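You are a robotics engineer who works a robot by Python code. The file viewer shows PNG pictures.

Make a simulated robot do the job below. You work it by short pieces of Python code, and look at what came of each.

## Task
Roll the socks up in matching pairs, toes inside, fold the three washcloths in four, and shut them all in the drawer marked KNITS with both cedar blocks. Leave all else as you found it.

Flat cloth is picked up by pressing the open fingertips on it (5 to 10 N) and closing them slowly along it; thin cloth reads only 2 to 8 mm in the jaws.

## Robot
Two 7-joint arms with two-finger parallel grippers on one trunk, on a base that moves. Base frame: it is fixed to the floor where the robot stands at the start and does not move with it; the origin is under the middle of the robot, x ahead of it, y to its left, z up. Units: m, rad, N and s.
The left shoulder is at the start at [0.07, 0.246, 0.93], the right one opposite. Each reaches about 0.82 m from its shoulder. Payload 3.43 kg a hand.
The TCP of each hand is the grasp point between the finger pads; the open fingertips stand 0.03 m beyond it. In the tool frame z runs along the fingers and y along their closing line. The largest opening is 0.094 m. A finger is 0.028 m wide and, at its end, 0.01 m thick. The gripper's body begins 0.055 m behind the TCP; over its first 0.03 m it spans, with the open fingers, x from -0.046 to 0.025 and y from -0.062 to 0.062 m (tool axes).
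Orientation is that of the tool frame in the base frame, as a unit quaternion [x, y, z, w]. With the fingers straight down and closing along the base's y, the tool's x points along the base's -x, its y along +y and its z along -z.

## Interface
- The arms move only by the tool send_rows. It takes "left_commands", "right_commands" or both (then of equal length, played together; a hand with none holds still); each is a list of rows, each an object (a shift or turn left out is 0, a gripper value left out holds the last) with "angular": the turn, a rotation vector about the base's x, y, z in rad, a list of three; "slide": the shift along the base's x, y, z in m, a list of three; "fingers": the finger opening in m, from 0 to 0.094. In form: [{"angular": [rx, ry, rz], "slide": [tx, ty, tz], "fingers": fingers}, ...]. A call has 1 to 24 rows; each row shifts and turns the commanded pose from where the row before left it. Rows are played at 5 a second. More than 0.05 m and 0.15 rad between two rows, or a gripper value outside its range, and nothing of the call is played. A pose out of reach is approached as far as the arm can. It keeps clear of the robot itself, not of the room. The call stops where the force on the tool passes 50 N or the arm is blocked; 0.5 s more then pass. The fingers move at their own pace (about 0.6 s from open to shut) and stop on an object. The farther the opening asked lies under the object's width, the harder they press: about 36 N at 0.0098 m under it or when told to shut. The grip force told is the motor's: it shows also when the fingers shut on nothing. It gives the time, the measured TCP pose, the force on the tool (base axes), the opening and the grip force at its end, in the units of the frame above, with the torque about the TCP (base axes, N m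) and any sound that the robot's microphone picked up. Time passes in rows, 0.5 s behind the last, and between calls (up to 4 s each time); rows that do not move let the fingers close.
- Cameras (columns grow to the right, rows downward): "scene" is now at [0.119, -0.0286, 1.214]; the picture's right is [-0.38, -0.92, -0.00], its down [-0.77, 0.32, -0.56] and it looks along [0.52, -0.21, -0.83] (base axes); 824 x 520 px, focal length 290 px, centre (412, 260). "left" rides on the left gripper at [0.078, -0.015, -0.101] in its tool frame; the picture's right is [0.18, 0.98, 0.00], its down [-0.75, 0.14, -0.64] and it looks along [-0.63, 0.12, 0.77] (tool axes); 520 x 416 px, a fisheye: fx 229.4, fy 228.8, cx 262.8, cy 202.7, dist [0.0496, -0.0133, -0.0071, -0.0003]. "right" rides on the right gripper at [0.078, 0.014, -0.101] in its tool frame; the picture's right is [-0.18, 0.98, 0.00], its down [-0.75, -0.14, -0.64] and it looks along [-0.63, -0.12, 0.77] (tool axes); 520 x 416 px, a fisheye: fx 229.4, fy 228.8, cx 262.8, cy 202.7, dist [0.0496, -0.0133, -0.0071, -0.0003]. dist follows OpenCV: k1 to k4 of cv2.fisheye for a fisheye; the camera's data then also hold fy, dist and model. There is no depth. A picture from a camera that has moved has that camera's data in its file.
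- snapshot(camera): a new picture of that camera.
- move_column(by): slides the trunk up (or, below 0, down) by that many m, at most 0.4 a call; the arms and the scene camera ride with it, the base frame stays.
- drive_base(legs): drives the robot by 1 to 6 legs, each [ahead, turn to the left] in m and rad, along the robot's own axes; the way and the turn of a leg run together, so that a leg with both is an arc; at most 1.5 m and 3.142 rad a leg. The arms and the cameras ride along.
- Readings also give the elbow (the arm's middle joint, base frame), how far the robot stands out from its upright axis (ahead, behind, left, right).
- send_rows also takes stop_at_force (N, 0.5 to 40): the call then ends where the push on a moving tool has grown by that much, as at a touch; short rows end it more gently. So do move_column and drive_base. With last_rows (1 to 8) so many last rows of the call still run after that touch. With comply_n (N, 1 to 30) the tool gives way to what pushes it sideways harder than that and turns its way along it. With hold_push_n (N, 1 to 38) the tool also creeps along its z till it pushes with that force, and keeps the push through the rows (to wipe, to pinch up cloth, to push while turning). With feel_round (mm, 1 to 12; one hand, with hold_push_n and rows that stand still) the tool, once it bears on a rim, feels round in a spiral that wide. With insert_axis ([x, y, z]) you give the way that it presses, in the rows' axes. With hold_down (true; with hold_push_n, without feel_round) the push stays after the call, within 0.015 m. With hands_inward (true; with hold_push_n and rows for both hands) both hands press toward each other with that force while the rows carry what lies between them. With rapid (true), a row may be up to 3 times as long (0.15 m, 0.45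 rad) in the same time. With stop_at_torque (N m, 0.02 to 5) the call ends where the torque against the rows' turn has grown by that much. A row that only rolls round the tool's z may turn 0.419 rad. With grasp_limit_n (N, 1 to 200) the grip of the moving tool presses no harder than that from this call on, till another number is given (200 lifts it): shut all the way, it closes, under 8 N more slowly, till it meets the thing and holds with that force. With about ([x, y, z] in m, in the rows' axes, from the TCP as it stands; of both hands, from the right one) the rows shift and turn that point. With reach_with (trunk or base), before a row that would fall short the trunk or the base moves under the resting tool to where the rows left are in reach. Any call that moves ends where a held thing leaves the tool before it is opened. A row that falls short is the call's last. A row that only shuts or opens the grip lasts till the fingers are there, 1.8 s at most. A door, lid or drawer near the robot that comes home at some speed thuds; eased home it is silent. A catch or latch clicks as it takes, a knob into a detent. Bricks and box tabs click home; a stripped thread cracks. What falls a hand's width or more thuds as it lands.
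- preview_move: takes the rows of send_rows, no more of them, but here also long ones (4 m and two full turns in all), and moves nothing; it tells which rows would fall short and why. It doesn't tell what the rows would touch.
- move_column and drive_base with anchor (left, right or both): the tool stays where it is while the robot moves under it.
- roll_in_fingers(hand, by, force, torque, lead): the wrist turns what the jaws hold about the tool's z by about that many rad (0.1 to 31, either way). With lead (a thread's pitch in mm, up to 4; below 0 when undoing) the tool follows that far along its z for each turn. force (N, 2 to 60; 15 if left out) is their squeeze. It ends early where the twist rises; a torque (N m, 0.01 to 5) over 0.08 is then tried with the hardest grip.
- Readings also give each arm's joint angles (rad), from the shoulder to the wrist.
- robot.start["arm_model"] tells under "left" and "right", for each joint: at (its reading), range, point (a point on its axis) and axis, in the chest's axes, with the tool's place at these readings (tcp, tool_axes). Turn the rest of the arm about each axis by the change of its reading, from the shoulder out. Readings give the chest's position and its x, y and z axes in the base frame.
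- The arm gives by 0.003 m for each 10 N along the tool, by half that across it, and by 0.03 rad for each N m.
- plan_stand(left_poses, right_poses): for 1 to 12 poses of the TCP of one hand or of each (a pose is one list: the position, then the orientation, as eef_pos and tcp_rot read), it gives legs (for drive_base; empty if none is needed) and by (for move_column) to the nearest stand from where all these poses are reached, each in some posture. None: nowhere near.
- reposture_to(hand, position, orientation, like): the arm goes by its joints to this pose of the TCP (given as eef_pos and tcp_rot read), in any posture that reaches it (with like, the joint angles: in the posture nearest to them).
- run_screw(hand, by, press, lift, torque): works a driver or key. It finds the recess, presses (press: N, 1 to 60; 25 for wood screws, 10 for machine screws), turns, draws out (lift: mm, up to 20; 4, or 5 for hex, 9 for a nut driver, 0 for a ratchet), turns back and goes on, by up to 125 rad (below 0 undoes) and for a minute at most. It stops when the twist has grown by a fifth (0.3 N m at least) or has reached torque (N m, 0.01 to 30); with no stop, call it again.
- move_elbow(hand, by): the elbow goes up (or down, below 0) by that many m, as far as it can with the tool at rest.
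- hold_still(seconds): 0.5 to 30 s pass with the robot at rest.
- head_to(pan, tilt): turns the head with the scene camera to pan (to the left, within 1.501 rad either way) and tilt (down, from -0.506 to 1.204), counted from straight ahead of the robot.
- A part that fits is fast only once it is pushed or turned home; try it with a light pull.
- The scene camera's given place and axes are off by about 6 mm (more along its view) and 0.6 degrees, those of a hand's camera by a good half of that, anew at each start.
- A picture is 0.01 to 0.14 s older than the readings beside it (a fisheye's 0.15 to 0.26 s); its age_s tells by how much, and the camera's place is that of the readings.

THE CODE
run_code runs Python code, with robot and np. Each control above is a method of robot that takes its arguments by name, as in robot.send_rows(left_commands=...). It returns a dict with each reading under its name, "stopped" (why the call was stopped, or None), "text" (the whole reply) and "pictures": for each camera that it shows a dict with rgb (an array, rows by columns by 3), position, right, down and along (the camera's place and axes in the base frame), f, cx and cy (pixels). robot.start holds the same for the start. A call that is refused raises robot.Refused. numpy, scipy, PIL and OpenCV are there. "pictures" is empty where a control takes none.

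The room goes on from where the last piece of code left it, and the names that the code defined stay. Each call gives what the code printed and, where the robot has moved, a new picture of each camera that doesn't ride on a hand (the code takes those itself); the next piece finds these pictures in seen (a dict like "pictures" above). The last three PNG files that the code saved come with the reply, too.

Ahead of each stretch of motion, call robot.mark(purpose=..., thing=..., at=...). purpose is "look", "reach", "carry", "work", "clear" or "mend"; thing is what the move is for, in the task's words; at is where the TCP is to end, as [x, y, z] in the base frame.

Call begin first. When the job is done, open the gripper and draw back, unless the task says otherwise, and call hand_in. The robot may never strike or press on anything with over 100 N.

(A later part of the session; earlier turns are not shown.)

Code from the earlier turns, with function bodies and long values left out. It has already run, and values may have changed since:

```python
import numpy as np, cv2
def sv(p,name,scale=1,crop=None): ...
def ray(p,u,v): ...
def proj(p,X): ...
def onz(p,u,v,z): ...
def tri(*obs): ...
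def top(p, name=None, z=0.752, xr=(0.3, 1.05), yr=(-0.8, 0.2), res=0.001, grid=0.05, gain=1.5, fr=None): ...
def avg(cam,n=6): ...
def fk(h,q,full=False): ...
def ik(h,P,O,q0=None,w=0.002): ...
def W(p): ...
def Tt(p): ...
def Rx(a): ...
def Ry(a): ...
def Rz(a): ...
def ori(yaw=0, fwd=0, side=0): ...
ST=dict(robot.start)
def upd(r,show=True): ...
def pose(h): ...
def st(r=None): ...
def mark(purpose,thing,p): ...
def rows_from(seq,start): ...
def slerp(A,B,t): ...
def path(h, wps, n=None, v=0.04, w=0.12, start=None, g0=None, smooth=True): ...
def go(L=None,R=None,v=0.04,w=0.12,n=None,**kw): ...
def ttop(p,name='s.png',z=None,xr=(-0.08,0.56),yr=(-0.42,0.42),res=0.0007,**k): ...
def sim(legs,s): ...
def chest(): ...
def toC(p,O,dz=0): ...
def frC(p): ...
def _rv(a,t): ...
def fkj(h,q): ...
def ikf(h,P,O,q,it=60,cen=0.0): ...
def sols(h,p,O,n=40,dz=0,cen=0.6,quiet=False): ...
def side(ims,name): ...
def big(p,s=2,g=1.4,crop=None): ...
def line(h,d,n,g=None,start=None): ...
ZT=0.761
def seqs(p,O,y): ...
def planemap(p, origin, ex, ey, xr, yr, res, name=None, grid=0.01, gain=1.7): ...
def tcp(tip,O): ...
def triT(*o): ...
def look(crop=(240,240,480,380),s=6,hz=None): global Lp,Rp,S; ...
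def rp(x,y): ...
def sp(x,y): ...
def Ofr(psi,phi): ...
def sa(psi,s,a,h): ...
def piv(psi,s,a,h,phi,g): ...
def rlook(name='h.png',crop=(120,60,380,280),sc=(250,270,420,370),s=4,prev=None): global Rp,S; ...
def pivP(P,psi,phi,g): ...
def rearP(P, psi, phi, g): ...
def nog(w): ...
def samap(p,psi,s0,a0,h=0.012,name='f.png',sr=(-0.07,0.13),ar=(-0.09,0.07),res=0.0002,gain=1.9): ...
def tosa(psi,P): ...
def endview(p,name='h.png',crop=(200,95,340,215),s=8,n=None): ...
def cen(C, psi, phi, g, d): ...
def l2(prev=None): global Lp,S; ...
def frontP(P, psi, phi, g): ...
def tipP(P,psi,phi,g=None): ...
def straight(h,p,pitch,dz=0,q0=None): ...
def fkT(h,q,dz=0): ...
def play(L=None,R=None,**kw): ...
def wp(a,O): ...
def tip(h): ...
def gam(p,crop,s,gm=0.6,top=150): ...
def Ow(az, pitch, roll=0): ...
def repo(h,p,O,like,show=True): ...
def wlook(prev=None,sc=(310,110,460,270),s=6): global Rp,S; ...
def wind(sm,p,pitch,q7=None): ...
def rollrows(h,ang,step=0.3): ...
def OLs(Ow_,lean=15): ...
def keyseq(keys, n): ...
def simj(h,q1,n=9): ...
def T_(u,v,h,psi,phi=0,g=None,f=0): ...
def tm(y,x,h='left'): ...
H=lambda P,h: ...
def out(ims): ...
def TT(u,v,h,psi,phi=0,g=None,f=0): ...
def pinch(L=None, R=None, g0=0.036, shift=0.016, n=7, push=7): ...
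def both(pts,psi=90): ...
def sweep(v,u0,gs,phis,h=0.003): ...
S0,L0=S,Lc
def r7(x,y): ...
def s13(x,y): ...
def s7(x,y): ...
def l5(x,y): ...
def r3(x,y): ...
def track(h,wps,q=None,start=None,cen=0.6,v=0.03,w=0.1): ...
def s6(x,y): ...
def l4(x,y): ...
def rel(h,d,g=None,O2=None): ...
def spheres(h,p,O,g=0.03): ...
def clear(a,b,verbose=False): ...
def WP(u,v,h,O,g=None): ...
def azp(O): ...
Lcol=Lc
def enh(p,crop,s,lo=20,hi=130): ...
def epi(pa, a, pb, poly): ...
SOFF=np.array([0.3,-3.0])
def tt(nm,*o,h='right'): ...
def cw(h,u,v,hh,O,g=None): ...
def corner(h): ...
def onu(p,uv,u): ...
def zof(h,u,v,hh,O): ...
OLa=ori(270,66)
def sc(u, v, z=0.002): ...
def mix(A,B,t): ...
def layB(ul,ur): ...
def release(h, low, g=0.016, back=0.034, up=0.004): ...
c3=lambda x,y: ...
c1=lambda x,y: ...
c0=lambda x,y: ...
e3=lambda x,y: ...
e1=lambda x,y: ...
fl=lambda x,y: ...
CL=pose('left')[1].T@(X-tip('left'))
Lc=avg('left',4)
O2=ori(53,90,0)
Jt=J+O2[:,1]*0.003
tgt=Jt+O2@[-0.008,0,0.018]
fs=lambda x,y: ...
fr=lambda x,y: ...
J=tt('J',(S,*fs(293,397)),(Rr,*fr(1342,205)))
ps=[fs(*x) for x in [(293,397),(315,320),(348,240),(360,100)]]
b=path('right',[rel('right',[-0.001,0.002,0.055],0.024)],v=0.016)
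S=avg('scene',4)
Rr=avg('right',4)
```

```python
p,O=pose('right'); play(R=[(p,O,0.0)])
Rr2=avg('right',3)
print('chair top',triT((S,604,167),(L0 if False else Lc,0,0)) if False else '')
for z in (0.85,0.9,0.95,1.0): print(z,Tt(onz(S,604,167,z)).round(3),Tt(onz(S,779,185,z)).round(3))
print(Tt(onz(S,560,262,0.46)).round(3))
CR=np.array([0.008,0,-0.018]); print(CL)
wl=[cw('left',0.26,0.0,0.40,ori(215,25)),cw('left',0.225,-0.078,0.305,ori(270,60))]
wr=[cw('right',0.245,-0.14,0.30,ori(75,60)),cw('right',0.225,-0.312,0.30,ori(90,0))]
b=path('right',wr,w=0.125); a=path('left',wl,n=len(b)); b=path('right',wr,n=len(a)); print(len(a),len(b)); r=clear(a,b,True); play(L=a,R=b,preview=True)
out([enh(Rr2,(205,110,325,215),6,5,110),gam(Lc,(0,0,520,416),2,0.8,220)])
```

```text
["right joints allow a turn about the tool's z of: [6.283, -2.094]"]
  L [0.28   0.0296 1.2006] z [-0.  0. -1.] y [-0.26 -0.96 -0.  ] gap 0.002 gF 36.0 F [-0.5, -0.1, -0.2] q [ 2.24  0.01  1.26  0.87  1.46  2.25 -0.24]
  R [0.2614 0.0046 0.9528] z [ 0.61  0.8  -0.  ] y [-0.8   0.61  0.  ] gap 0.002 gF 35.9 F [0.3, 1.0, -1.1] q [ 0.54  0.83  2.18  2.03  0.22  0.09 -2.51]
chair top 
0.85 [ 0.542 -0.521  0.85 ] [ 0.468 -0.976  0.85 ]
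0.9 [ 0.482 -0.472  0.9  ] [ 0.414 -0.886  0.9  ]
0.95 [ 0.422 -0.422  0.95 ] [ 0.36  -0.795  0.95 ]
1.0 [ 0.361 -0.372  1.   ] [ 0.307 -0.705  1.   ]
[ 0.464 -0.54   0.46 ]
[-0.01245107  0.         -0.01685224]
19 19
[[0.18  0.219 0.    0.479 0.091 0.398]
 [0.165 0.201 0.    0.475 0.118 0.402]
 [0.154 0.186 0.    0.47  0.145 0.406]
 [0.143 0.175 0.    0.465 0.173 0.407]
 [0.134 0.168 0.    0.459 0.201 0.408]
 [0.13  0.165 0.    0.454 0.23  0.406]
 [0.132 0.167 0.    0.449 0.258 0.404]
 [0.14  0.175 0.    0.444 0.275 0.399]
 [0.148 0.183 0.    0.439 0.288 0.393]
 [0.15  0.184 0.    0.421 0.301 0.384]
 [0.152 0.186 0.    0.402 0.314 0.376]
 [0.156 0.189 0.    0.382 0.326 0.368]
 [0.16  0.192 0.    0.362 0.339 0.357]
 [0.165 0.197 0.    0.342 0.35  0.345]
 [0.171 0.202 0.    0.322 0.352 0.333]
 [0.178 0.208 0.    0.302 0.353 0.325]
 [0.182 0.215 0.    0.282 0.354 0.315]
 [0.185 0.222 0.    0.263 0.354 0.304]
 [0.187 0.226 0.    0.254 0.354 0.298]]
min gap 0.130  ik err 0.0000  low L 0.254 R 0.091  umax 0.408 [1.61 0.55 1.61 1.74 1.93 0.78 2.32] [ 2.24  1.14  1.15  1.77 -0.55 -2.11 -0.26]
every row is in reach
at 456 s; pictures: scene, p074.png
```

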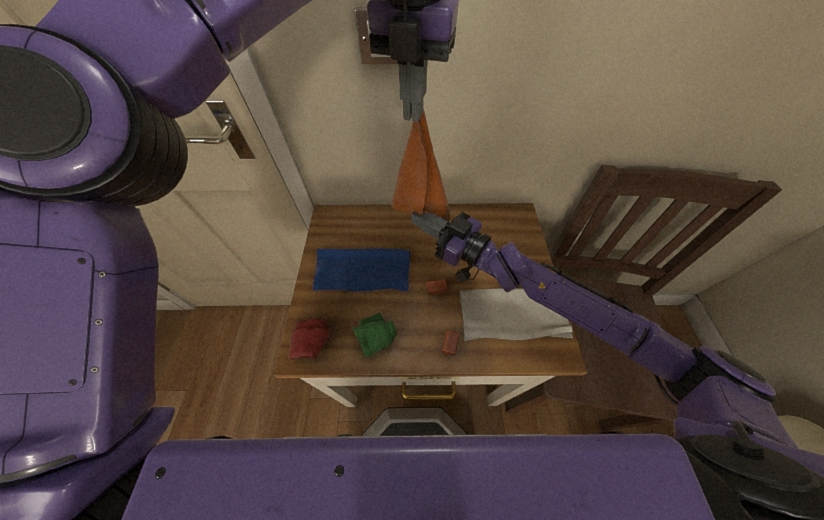

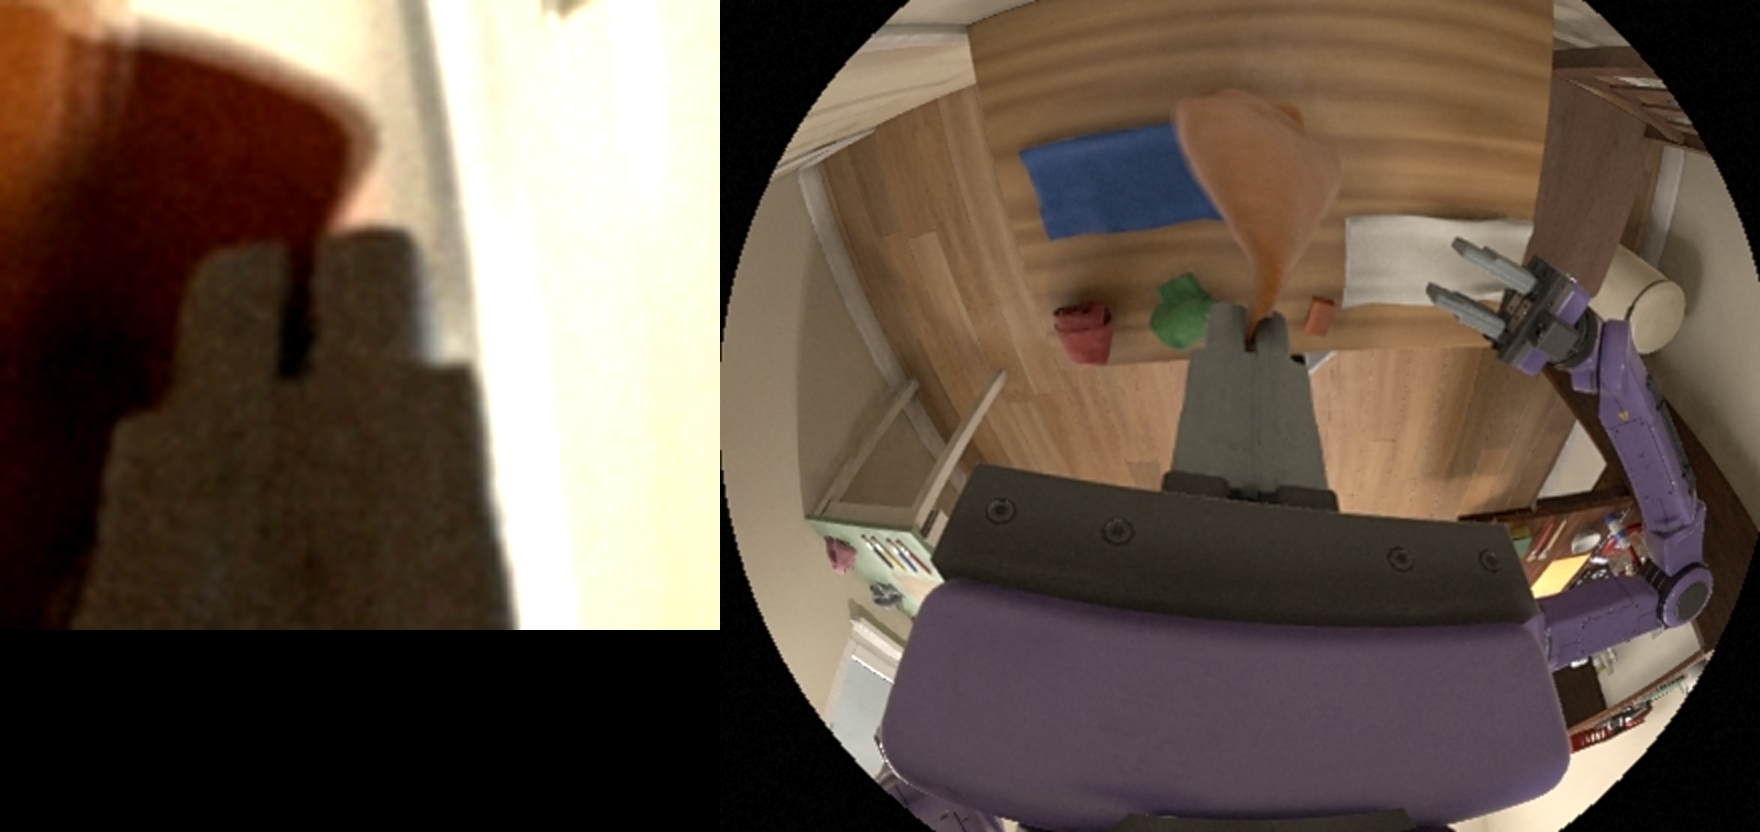

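```python
wl=[cw('left',0.26,0.0,0.405,ori(215,25)),cw('left',0.228,-0.079,0.305,ori(270,60))]
wr=[cw('right',0.25,-0.14,0.31,ori(75,60)),cw('right',0.228,-0.311,0.30,ori(90,0))]
b=path('right',wr,w=0.125); a=path('left',wl,n=len(b)); b=path('right',wr,n=len(a))
mark('work','orange washcloth: spread it',b[-1][0])
play(L=a,R=b)
```

```text
["left joints allow a turn about the tool's z of: [5.236, -0.698]", "right joints allow a turn about the tool's z of: [3.84, -2.618]"]
  L [ 0.2275 -0.0622  1.062 ] z [ 0.   -0.87 -0.5 ] y [ 1.  0. -0.] gap 0.002 gF 36.2 F [0.3, -1.2, -0.4] q [1.44 0.52 1.79 1.74 1.71 0.91 2.37]
  R [ 0.2285 -0.3028  1.0734] z [ 0.  0. -1.] y [-1. -0. -0.] gap 0.002 gF 36.5 F [-0.5, 2.6, -0.7] q [ 2.86  0.52  0.12  1.75 -0.17 -1.42 -0.96]
at 461 s; pictures: scene
```

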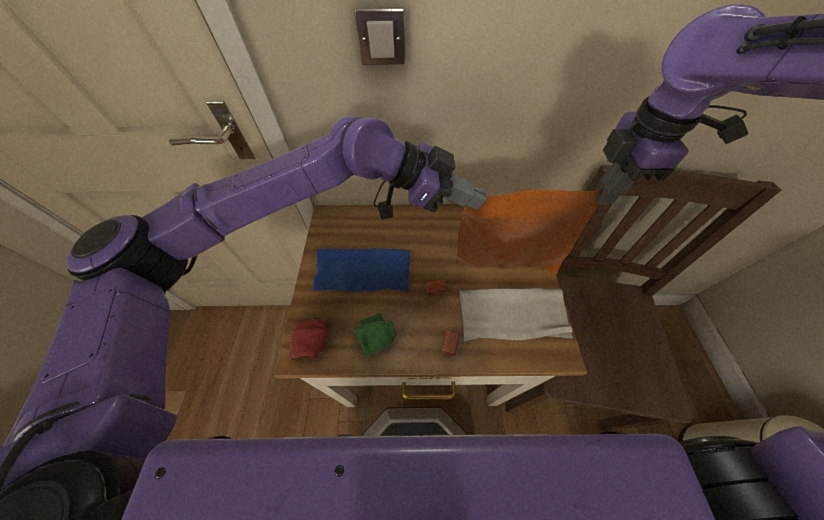

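```python
for _ in range(6): robot.snapshot(camera='scene')
S=avg('scene',6); Rr=avg('right',3)
cl,cr=corner('left'),corner('right'); print(cl,cr,np.linalg.norm(cl-cr))
out([gam(S,(440,130,680,330),4,0.75,200),gam(Rr,(100,0,420,300),2.8,0.7,180)])
```

```text
[ 0.22754954 -0.07980159  1.06623222] [ 0.22855264 -0.31078547  1.06137751] 0.23103706652070585
at 462 s; pictures: p075.png
```

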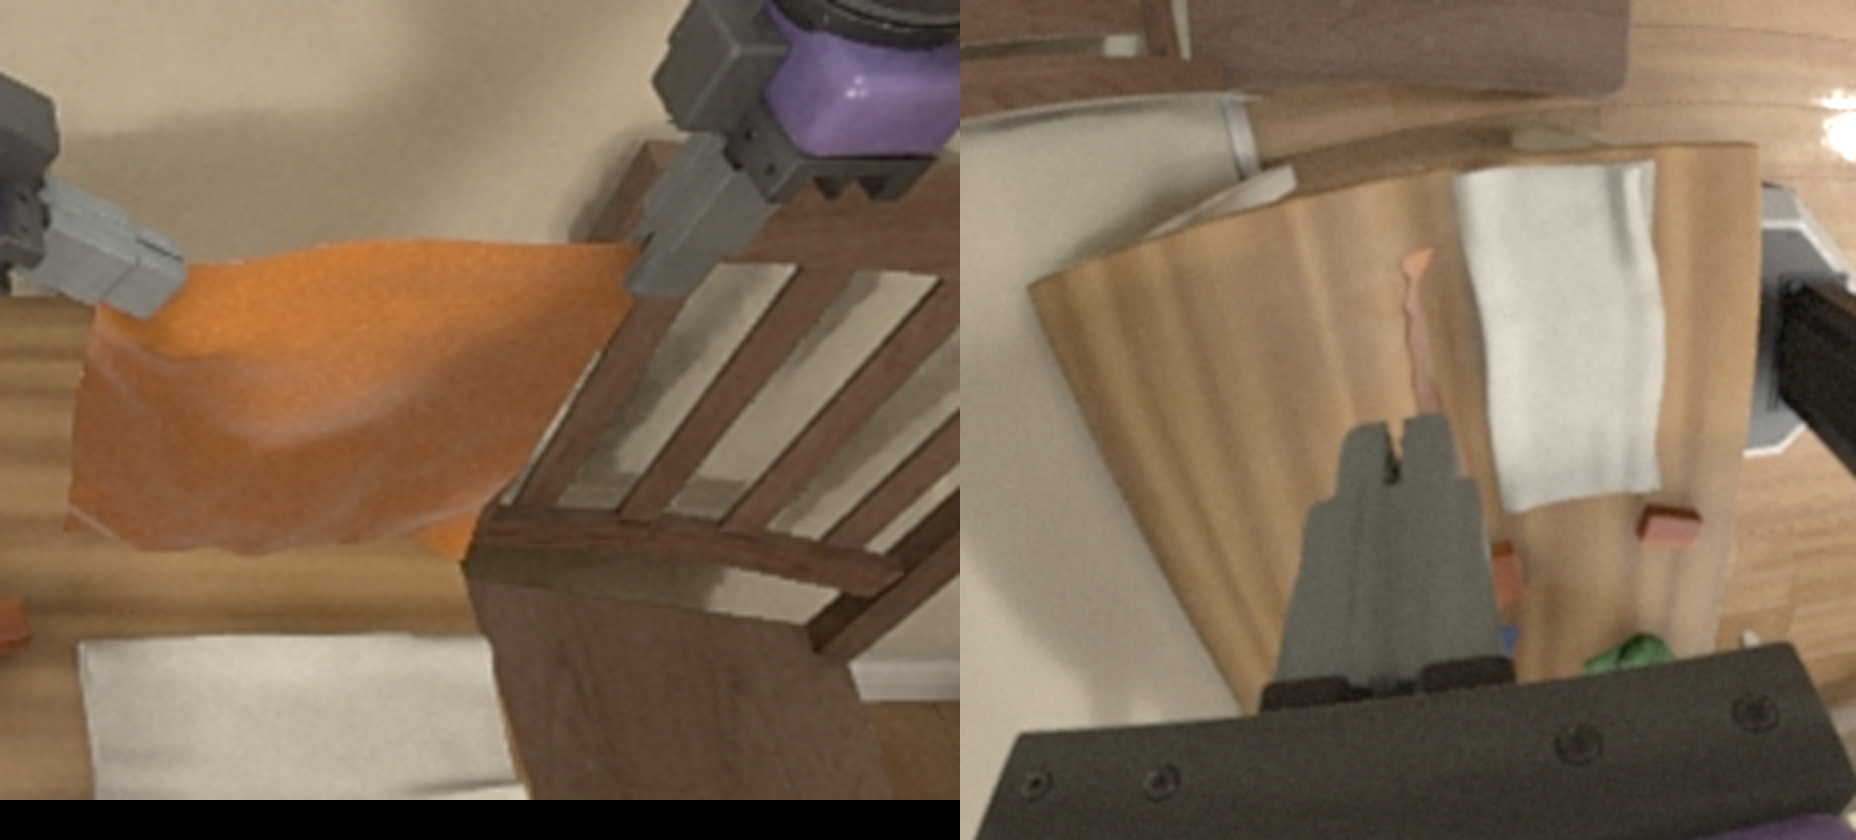

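```python
wl=[cw('left',0.203,-0.077,0.276,OLa),cw('left',0.246,-0.076,0.237,OLa),cw('left',0.338,-0.076,0.141,OLa)]
wr=[cw('right',0.203,-0.312,0.272,ori(90)),cw('right',0.246,-0.312,0.233,ori(90)),cw('right',0.338,-0.312,0.137,ori(90))]
a=path('left',wl,n=16,w=1); b=path('right',wr,n=16); clear(a,b)
r=play(L=a,R=b,preview=True)
if 'every row is in reach' in r['text']:
    mark('work','orange washcloth: fold in half',b[-1][0])
    play(L=a,R=b)
    S=avg('scene',6); Rr=avg('right',3)
    out([ttop(S,None,xr=(0.05,0.55),yr=(-0.45,0.05),res=0.0006),gam(Rr,(100,0,460,300),2.8,0.7,180)])
```

```text
min gap 0.185  ik err 0.0000  low L 0.073 R 0.191  umax 0.411 [1.15 0.25 1.81 1.04 1.99 0.98 1.57] [ 1.87  0.8   1.02  1.3  -0.81 -1.56 -0.71]
every row is in reach
["left joints allow a turn about the tool's z of: [4.538, -1.396]", "right joints allow a turn about the tool's z of: [4.712, -2.269]"]
  L [ 0.3381 -0.0594  0.8956] z [ 0.   -0.92 -0.4 ] y [ 1.  0. -0.] gap 0.002 gF 35.7 F [-0.7, -0.9, -0.5] q [1.12 0.24 1.86 1.04 1.92 1.   1.58]
  R [ 0.3377 -0.304   0.9099] z [ 0.  0. -1.] y [-1. -0.  0.] gap 0.002 gF 36.0 F [-0.7, 2.6, -0.7] q [ 2.2   0.44  0.27  1.3  -0.26 -1.17 -1.11]
at 466 s; pictures: scene, p076.png
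```

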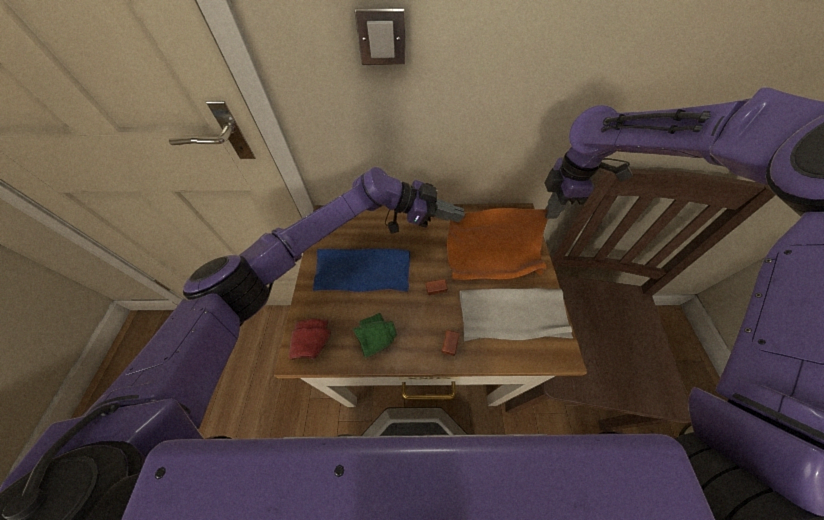

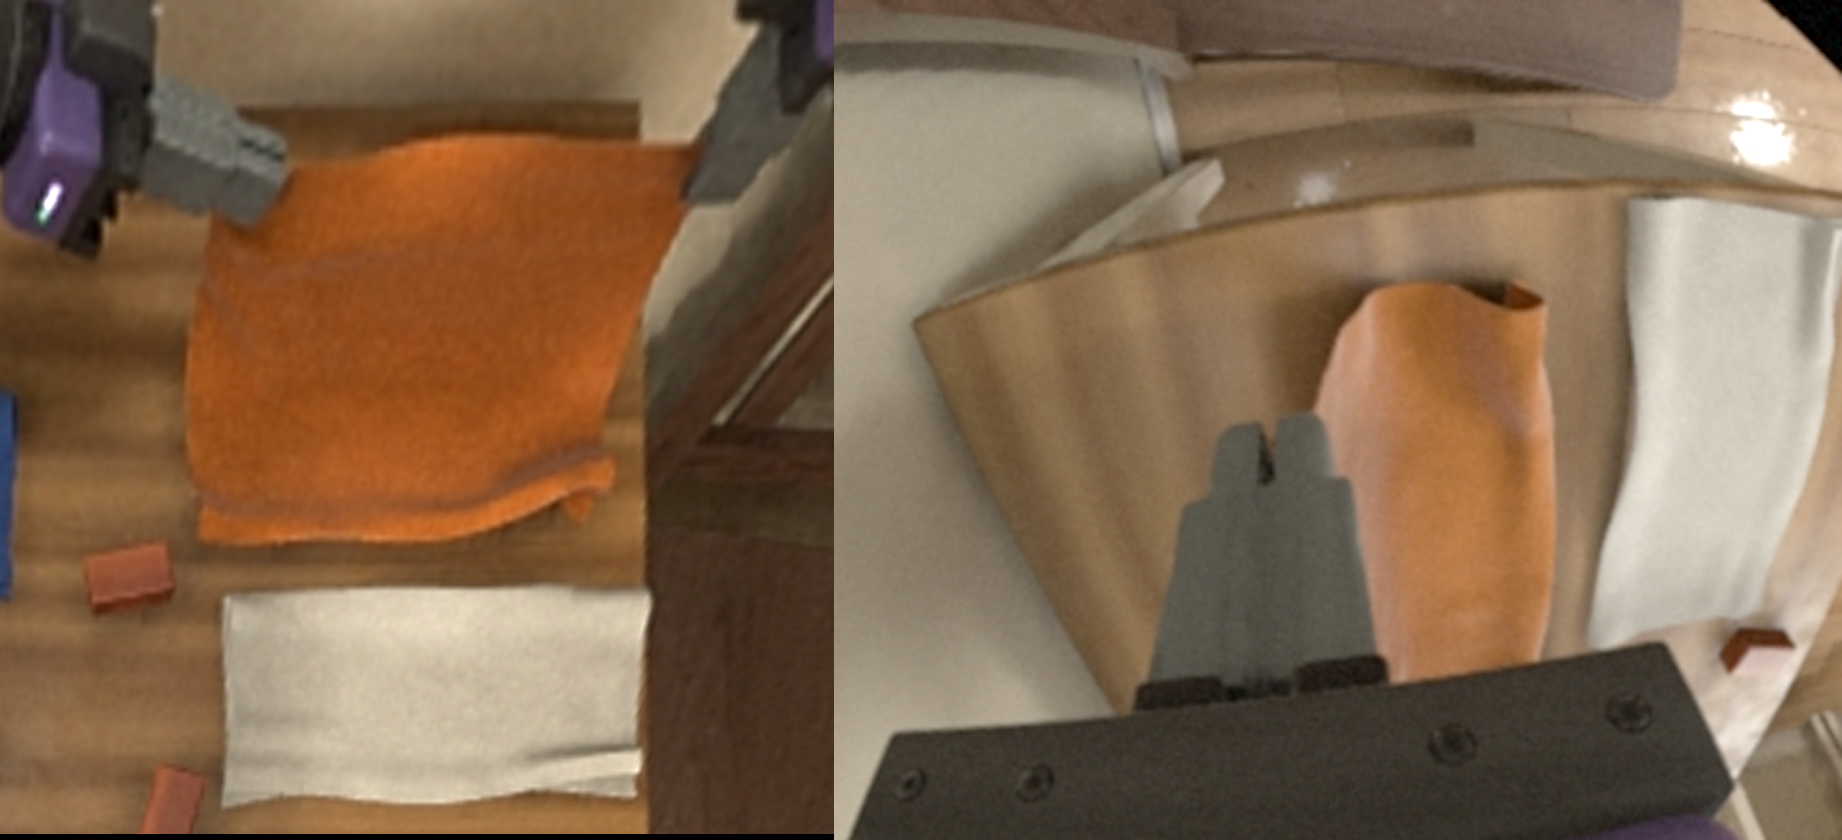

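```python
wl=[cw('left',0.25,-0.076,0.235,OLa),cw('left',0.145,-0.08,0.292,OLa)]
wr=[cw('right',0.25,-0.312,0.231,ori(90)),cw('right',0.145,-0.316,0.288,ori(90))]
a=path('left',wl,n=13,w=1); b=path('right',wr,n=13); clear(a,b)
r=play(L=a,R=b,preview=True)
if 'every row is in reach' in r['text']:
    mark('mend','orange washcloth: free its tucked edge',b[-1][0])
    play(L=a,R=b)
    for _ in range(8): robot.snapshot(camera='scene')
```

```text
min gap 0.188  ik err 0.0000  low L 0.080 R 0.198  umax 0.404 [1.78 0.65 1.35 2.07 2.13 0.36 2.46] [ 2.24  1.41  1.23  2.09 -0.5  -2.26 -0.06]
every row is in reach
["left joints allow a turn about the tool's z of: [5.585, -0.349]", "right joints allow a turn about the tool's z of: [3.316, -2.793]"]
  L [ 0.1454 -0.0624  1.0469] z [ 0.   -0.91 -0.41] y [ 1.  0. -0.] gap 0.002 gF 36.1 F [0.5, -1.1, -0.5] q [1.38 0.65 1.74 2.07 1.59 0.66 2.66]
  R [ 0.1455 -0.3075  1.0611] z [-0.  0. -1.] y [-1.  0.  0.] gap 0.002 gF 36.0 F [0.2, 2.5, 0.3] q [ 2.96  1.24  0.43  2.09 -0.52 -1.96 -0.3 ]
at 470 s; pictures: scene
```

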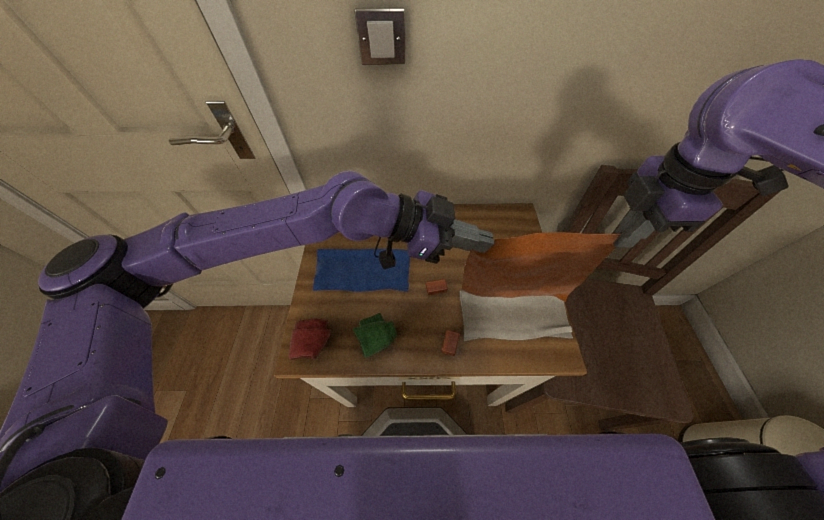

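```python
S=avg('scene',8); Rr=avg('right',6); Lc=avg('left',4)
out([enh(S,(450,215,640,325),6,20,190),enh(Rr,(220,60,320,180),6,20,220)])
out([gam(Lc,(60,0,460,260),2.5,0.8,200)])
```

```text
at 472 s; pictures: p077.png, p078.png
```

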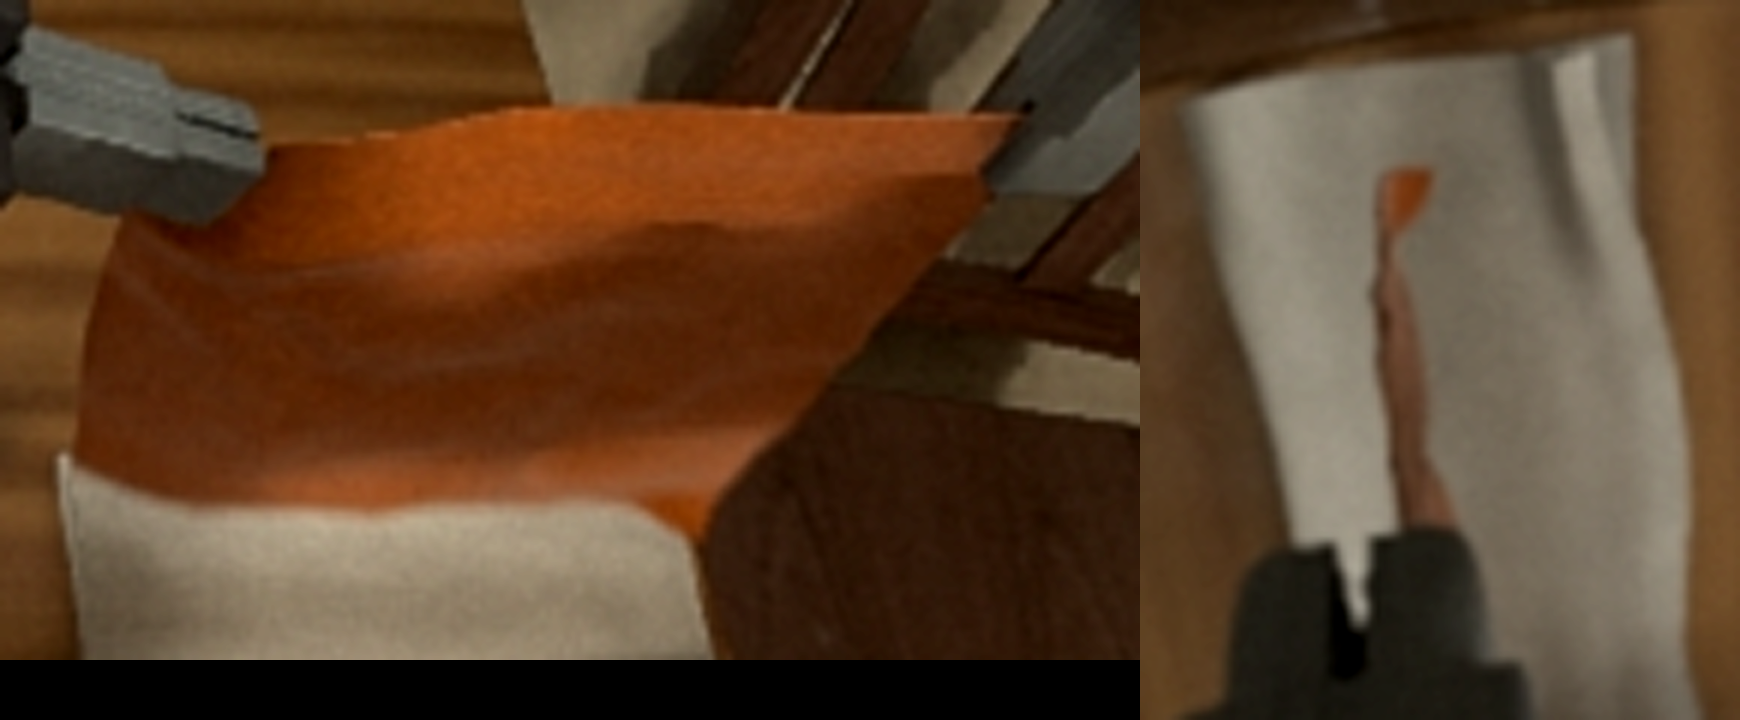

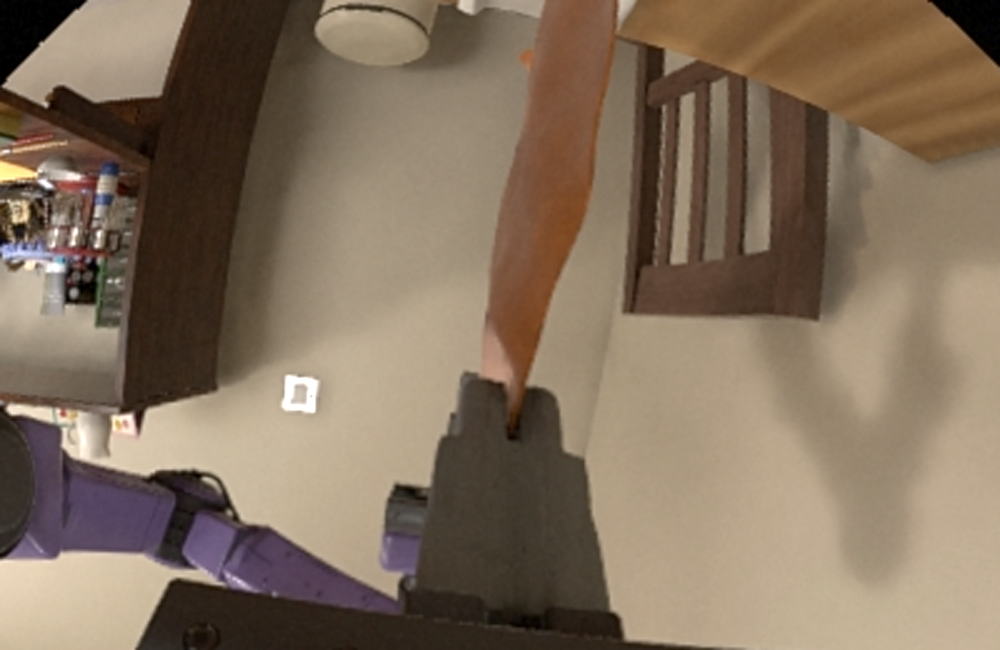

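```python
print(triT((S,566.2+SOFF[0],304.5+SOFF[1]),(Rr,268.3,87.5)),corner('right'))
ks=[(0.152,0.260),(0.20,0.243),(0.255,0.218)]
wl=[cw('left',u,-0.078,h+0.004,OLa) for u,h in ks]; wr=[cw('right',u,-0.314,h,ori(90)) for u,h in ks]
a=path('left',wl,n=12,w=1); b=path('right',wr,n=12)
mark('work','orange washcloth: fold in half',b[-1][0])
play(L=a,R=b)
S=avg('scene',8); Rr=avg('right',6)
out([enh(S,(445,190,625,325),6,20,190),enh(Rr,(220,50,340,180),6,20,220)])
```

```text
(array([ 0.1363, -0.313 ,  0.814 ]), [0.0013, 0.0013]) [ 0.14545617 -0.31546164  1.049098  ]
["left joints allow a turn about the tool's z of: [5.061, -1.396]", "right joints allow a turn about the tool's z of: [4.887, -2.618]"]
  L [ 0.2549 -0.061   0.9767] z [-0.   -0.91 -0.4 ] y [ 1. -0. -0.] gap 0.002 gF 36.0 F [0.1, -1.3, 0.0] q [1.22 0.49 1.8  1.61 1.82 0.8  2.07]
  R [ 0.2546 -0.306   0.9905] z [-0.  0. -1.] y [-1.  0.  0.] gap 0.002 gF 36.7 F [-0.5, 1.8, -0.5] q [ 2.35  0.99  0.72  1.71 -0.7  -1.65 -0.56]
at 476 s; pictures: scene, p079.png
```

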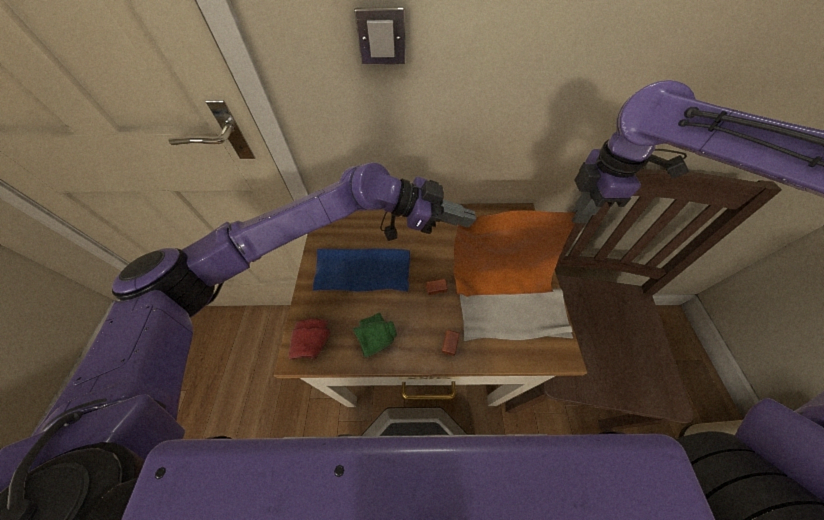

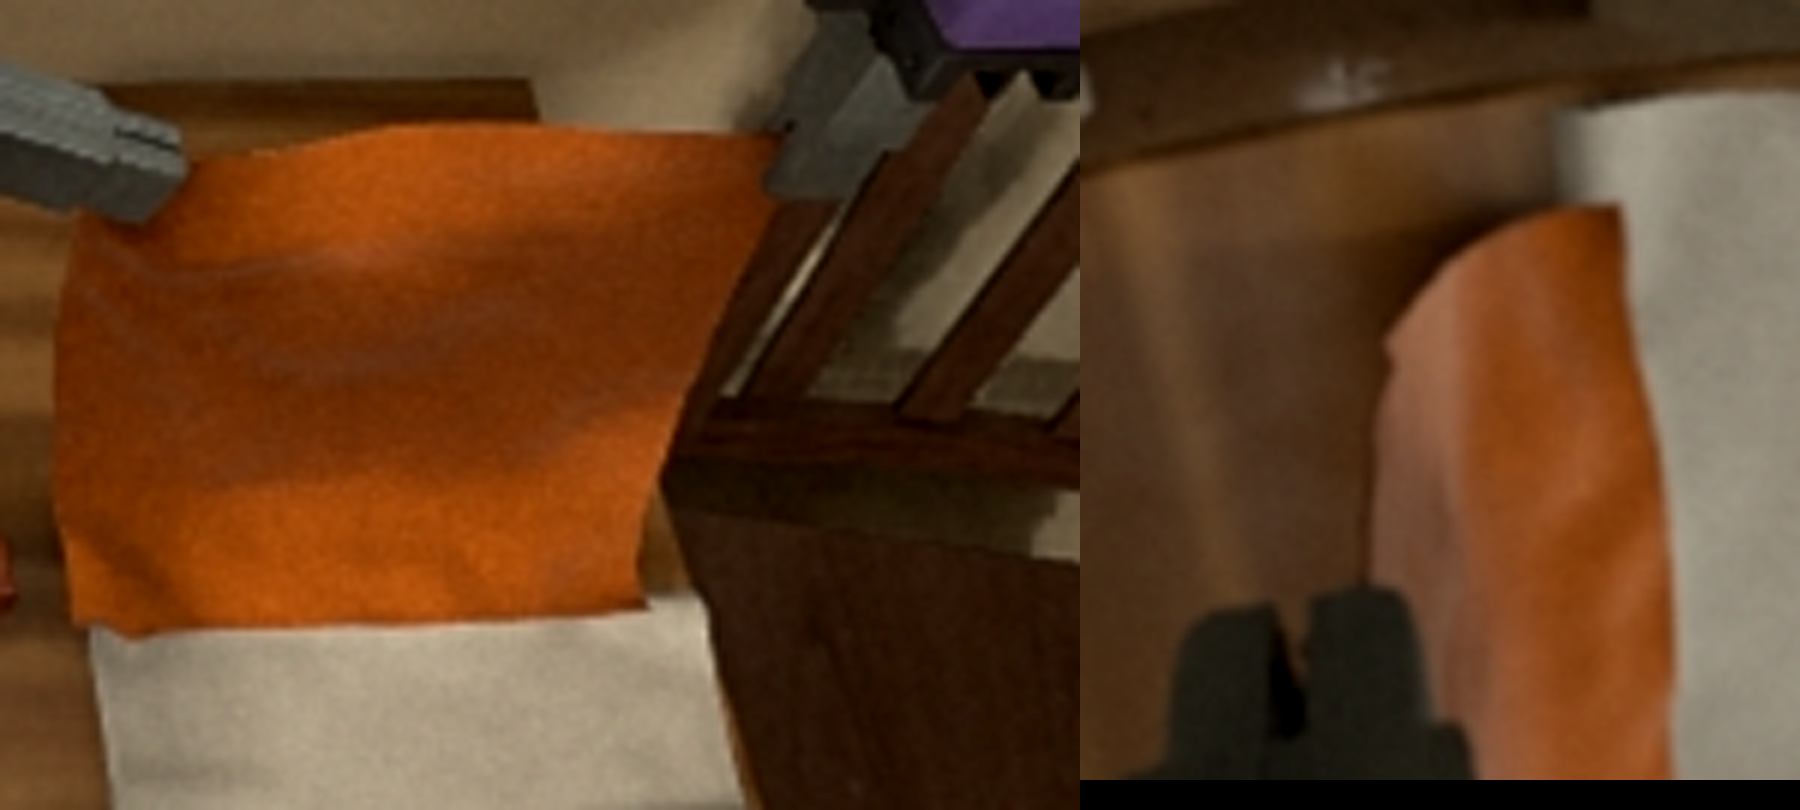

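```python
ks=[(0.29,0.20),(0.342,0.133)]
wl=[cw('left',u,-0.078,h+0.004,OLa) for u,h in ks]; wr=[cw('right',u,-0.314,h,ori(90)) for u,h in ks]
a=path('left',wl,n=9,w=1); b=path('right',wr,n=9)
mark('work','orange washcloth: fold in half',b[-1][0])
play(L=a,R=b)
S=avg('scene',8); Rr=avg('right',4)
out([ttop(S,None,xr=(0.12,0.50),yr=(-0.42,0.0),res=0.00045),gam(Rr,(160,40,420,300),3.2,0.7,180)])
```

```text
["left joints allow a turn about the tool's z of: [4.538, -1.571]", "right joints allow a turn about the tool's z of: [4.712, -2.269]"]
  L [ 0.3414 -0.0607  0.892 ] z [-0.   -0.91 -0.4 ] y [ 1. -0. -0.] gap 0.002 gF 36.0 F [-0.1, -1.6, -1.2] q [1.13 0.23 1.85 1.01 1.94 1.01 1.56]
  R [ 0.3421 -0.3062  0.9059] z [ 0.  0. -1.] y [-1.  0. -0.] gap 0.002 gF 35.8 F [-0.3, 2.5, -0.8] q [ 1.98  0.72  0.78  1.27 -0.69 -1.43 -0.82]
at 478 s; pictures: scene, p080.png
```

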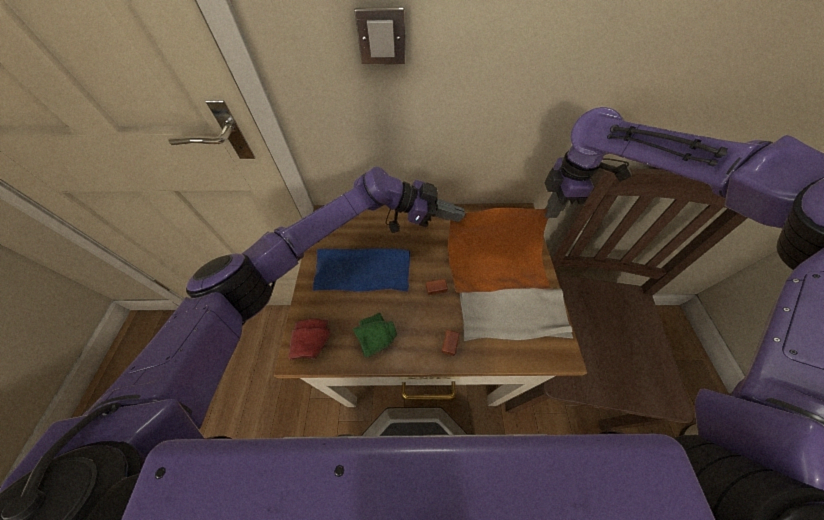

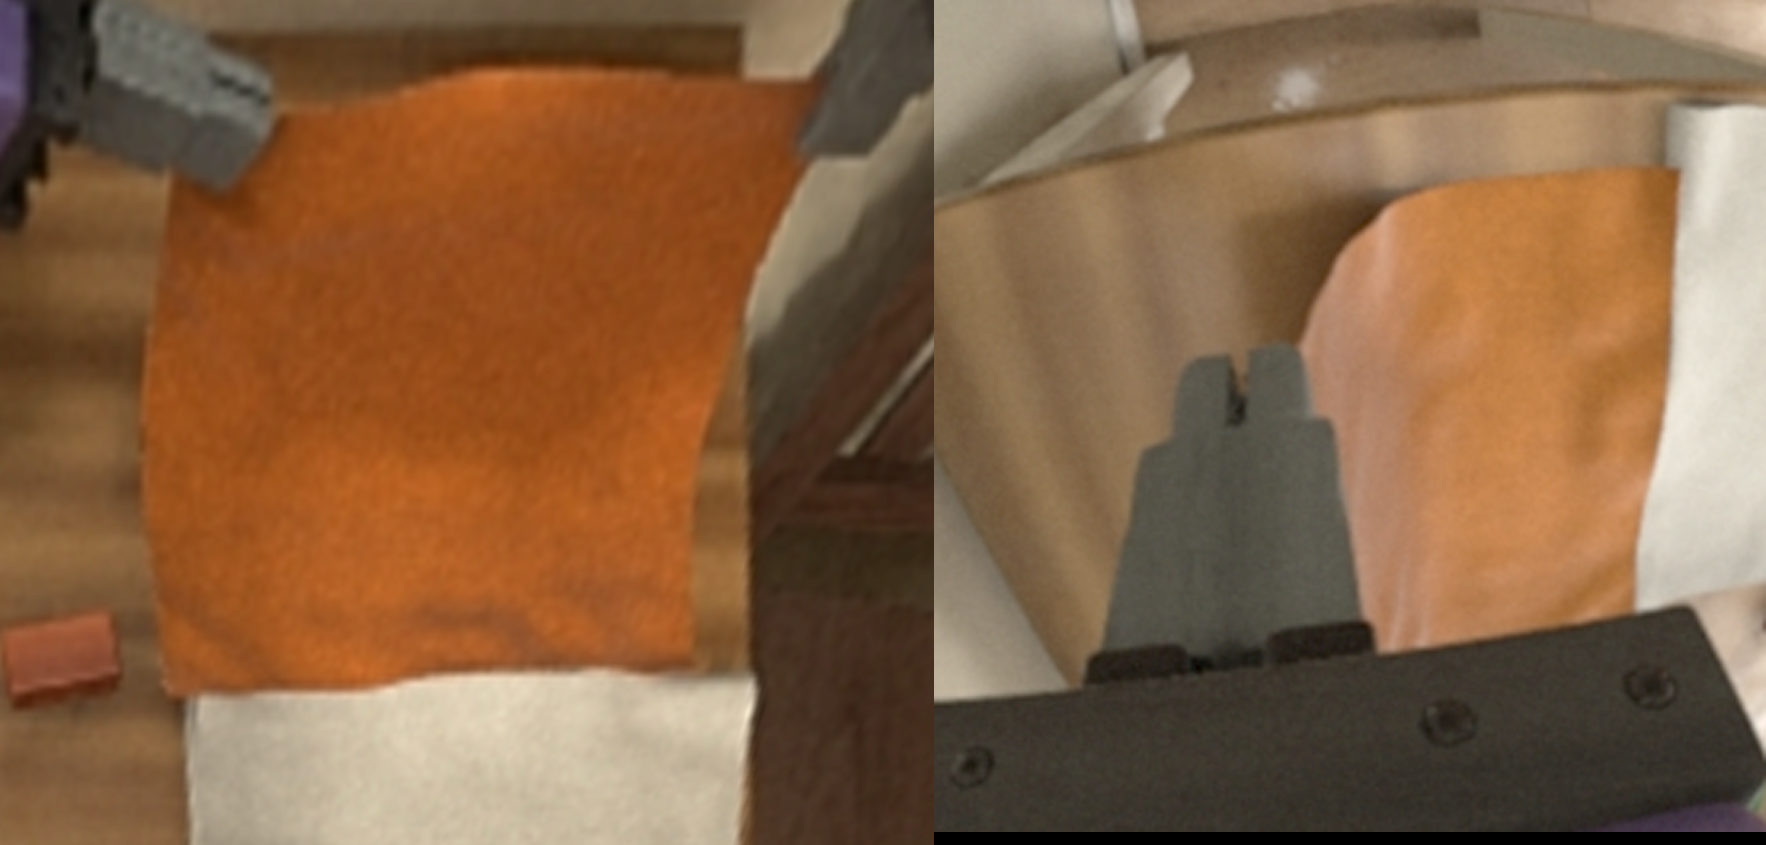

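```python
Pr=Tt(onz(Rr,160+(1679-934)/3.2-.5,40+170/3.2-.5,ZT+0.006)); print(Pr, sc(0.5-668*0.00045,-693*0.00045,0.006), sc(0.5-695*0.00045,-165*0.00045,0.006))
ul,ur=0.194,0.203
OLb=ori(180,0,39); ORb=ori(90,0,-40)
ks=[(0.315,0.118,0.15),(0.28,0.095,0.42),(0.24,0.062,0.75),(None,0.029,1.0)]
wl=[cw('left',(u+ul-0.2 if u else ul+0.003),-0.078-0.001*t,hh+0.004*(1-t),mix(OLa,OLb,t)) for u,hh,t in ks]
wr=[cw('right',(u+ur-0.2 if u else ur+0.008),-0.314+0.003*t,hh,mix(ori(90),ORb,t)) for u,hh,t in ks]
def chain(h,wps,ns,start=None):
    s=pose(h) if start is None else start; out_=[]; g=ST[h+'_finger_gap'] if len(s)<3 or s[2] is None else s[2]
    for x,n in zip(wps,ns):
        for i in range(1,n+1):
            t=i/n; out_.append((s[0]+(x[0]-s[0])*t,slerp(s[1],x[1],t),None if x[2] is None else g+(x[2]-g)*t))
        s=x; g=g if x[2] is None else x[2]
    return out_
a=chain('left',wl,(3,4,5,5)); b=chain('right',wr,(3,4,5,5))
clear(a,b); r=play(L=a,R=b,preview=True)
if 'every row is in reach' in r['text']:
    mark('work','orange washcloth: fold in half',b[-1][0])
    play(L=a,R=b)
    S=avg('scene',6); Rr=avg('right',4); Lc=avg('left',4)
    print(corner('left'),corner('right'))
    out([ttop(S,None,xr=(0.05,0.42),yr=(-0.42,0.0),res=0.0006),gam(Rr,(120,60,400,280),2.1,0.7,180),gam(Lc,(120,60,400,280),2.1,0.7,180)])
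```

```text
[ 0.19623971 -0.31463551  0.767     ] [ 0.2047 -0.3116  0.767 ] [ 0.1925 -0.0746  0.767 ]
min gap 0.168  ik err 0.0000  low L 0.041 R 0.039  umax 0.406 [1.31 0.32 1.37 1.53 1.44 0.76 0.88] [ 1.6   1.47  0.93  2.21 -2.53 -0.85 -0.02]
every row is in reach
["left joints allow a turn about the tool's z of: [3.84, -2.793]", "right joints allow a turn about the tool's z of: [2.967, -3.665]"]
  L [ 0.2106 -0.0704  0.8004] z [ 0.   -0.63 -0.77] y [ 0.   -0.77  0.63] gap 0.002 gF 35.5 F [0.0, 1.5, -0.5] q [1.24 0.34 1.46 1.53 1.35 0.82 0.87]
  R [ 0.2029 -0.3037  0.7993] z [ 0.64 -0.   -0.77] y [-0.77 -0.   -0.64] gap 0.002 gF 35.8 F [0.1, 1.1, 0.1] q [ 2.    1.42  0.51  2.21 -2.56 -0.83  0.07]
[ 0.19820216 -0.07872172  0.79019656] [ 0.21056617 -0.31169553  0.79013799]
at 482 s; pictures: scene, p081.png
```

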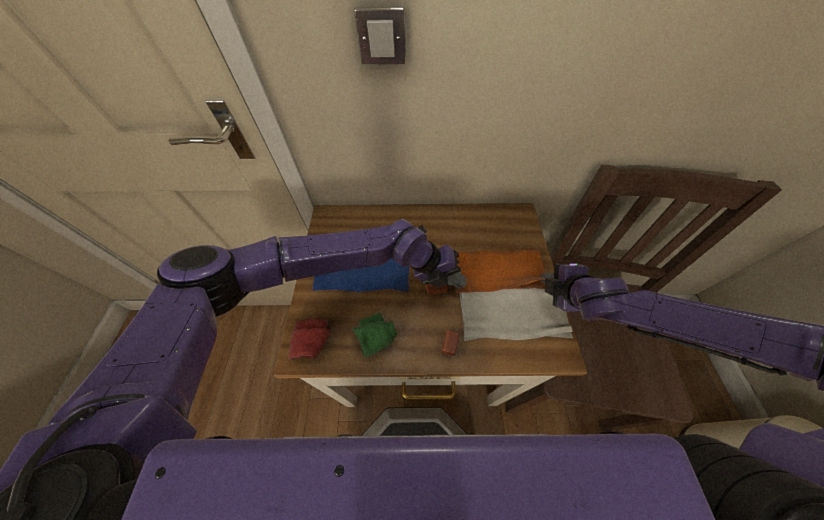

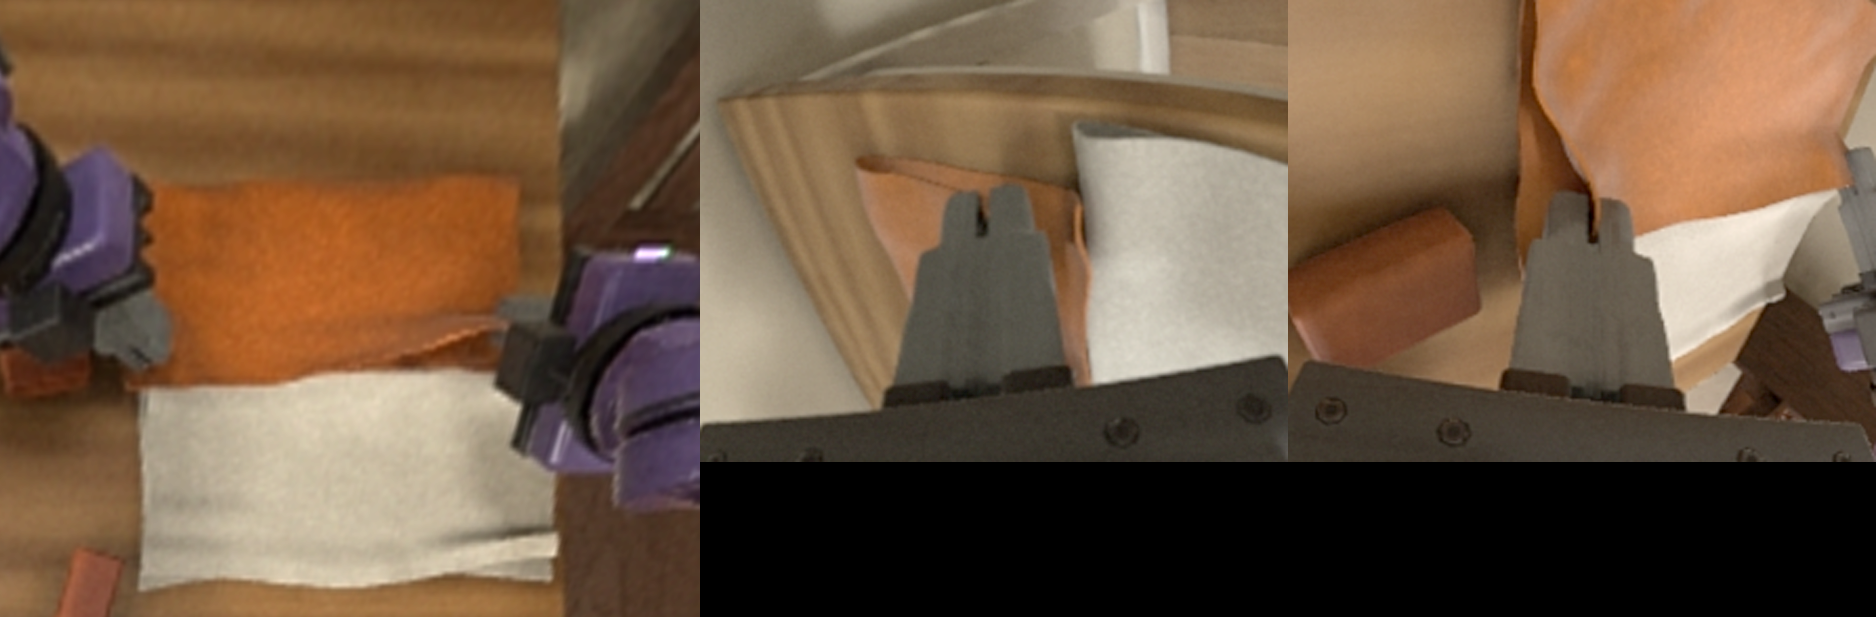

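```python
O3=ori(90,0,-49); pre=cw('right',0.205,-0.312,0.026,O3)
b0=chain('right',[pre],(2,)); a0=line('left',[0,0,0],2)
def rel_from(s,low,g=0.016,back=0.034,up=0.004,g0=0.002):
    p,O=s[:2]; p1=p-low*O[:,1]*(g-g0)/2
    return [(p1,O,g),(p1,O,g),(p1-O[:,2]*back*0.35,O,g),(p1-O[:,2]*back+[0,0,up],O,g)]
a1=rel_from(a0[-1],-1,up=0.008); b1=rel_from(pre,1)
a2=path('left',[TT(0.215,0.02,0.10,180,20,0.03)],start=a1[-1][:2],g0=0.016,n=5)
b2=path('right',[TT(0.19,-0.30,0.085,90,-35,0.03)],start=b1[-1][:2],g0=0.016,n=5)
a=a0+a1+a2; b=b0+b1+b2; clear(a,b); r=play(L=a,R=b,preview=True)
if 'every row is in reach' in r['text']:
    mark('clear','orange washcloth',b[-1][0]); play(L=a,R=b)
    S=avg('scene',6); Lc=avg('left',4); Rr=avg('right',4)
    out([ttop(S,None,xr=(0.0,0.42),yr=(-0.42,0.05),res=0.0006),gam(Lc,(0,0,520,416),2,0.7,200)])
    out([gam(Lcol,(300,120,520,330),4,0.6,160),gam(Rr,(100,40,460,300),2.5,0.7,200)])
```

```text
min gap 0.162  ik err 0.0220  low L 0.041 R 0.022  umax 0.329 [1.67 0.5  1.29 1.76 1.43 1.17 0.87] [ 1.76  1.68  1.02  2.4  -2.08 -1.1  -0.29]
right hand would fall short: row 6 (row 6: joint 3, 5 at its end (1 is at the shoulder); short by 0.019 m and 0.0 rad; another posture of the arm reaches the last pose; with reach_with the robot looks for a place from which the rows are in reach)
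at 482 s; pictures: scene
```

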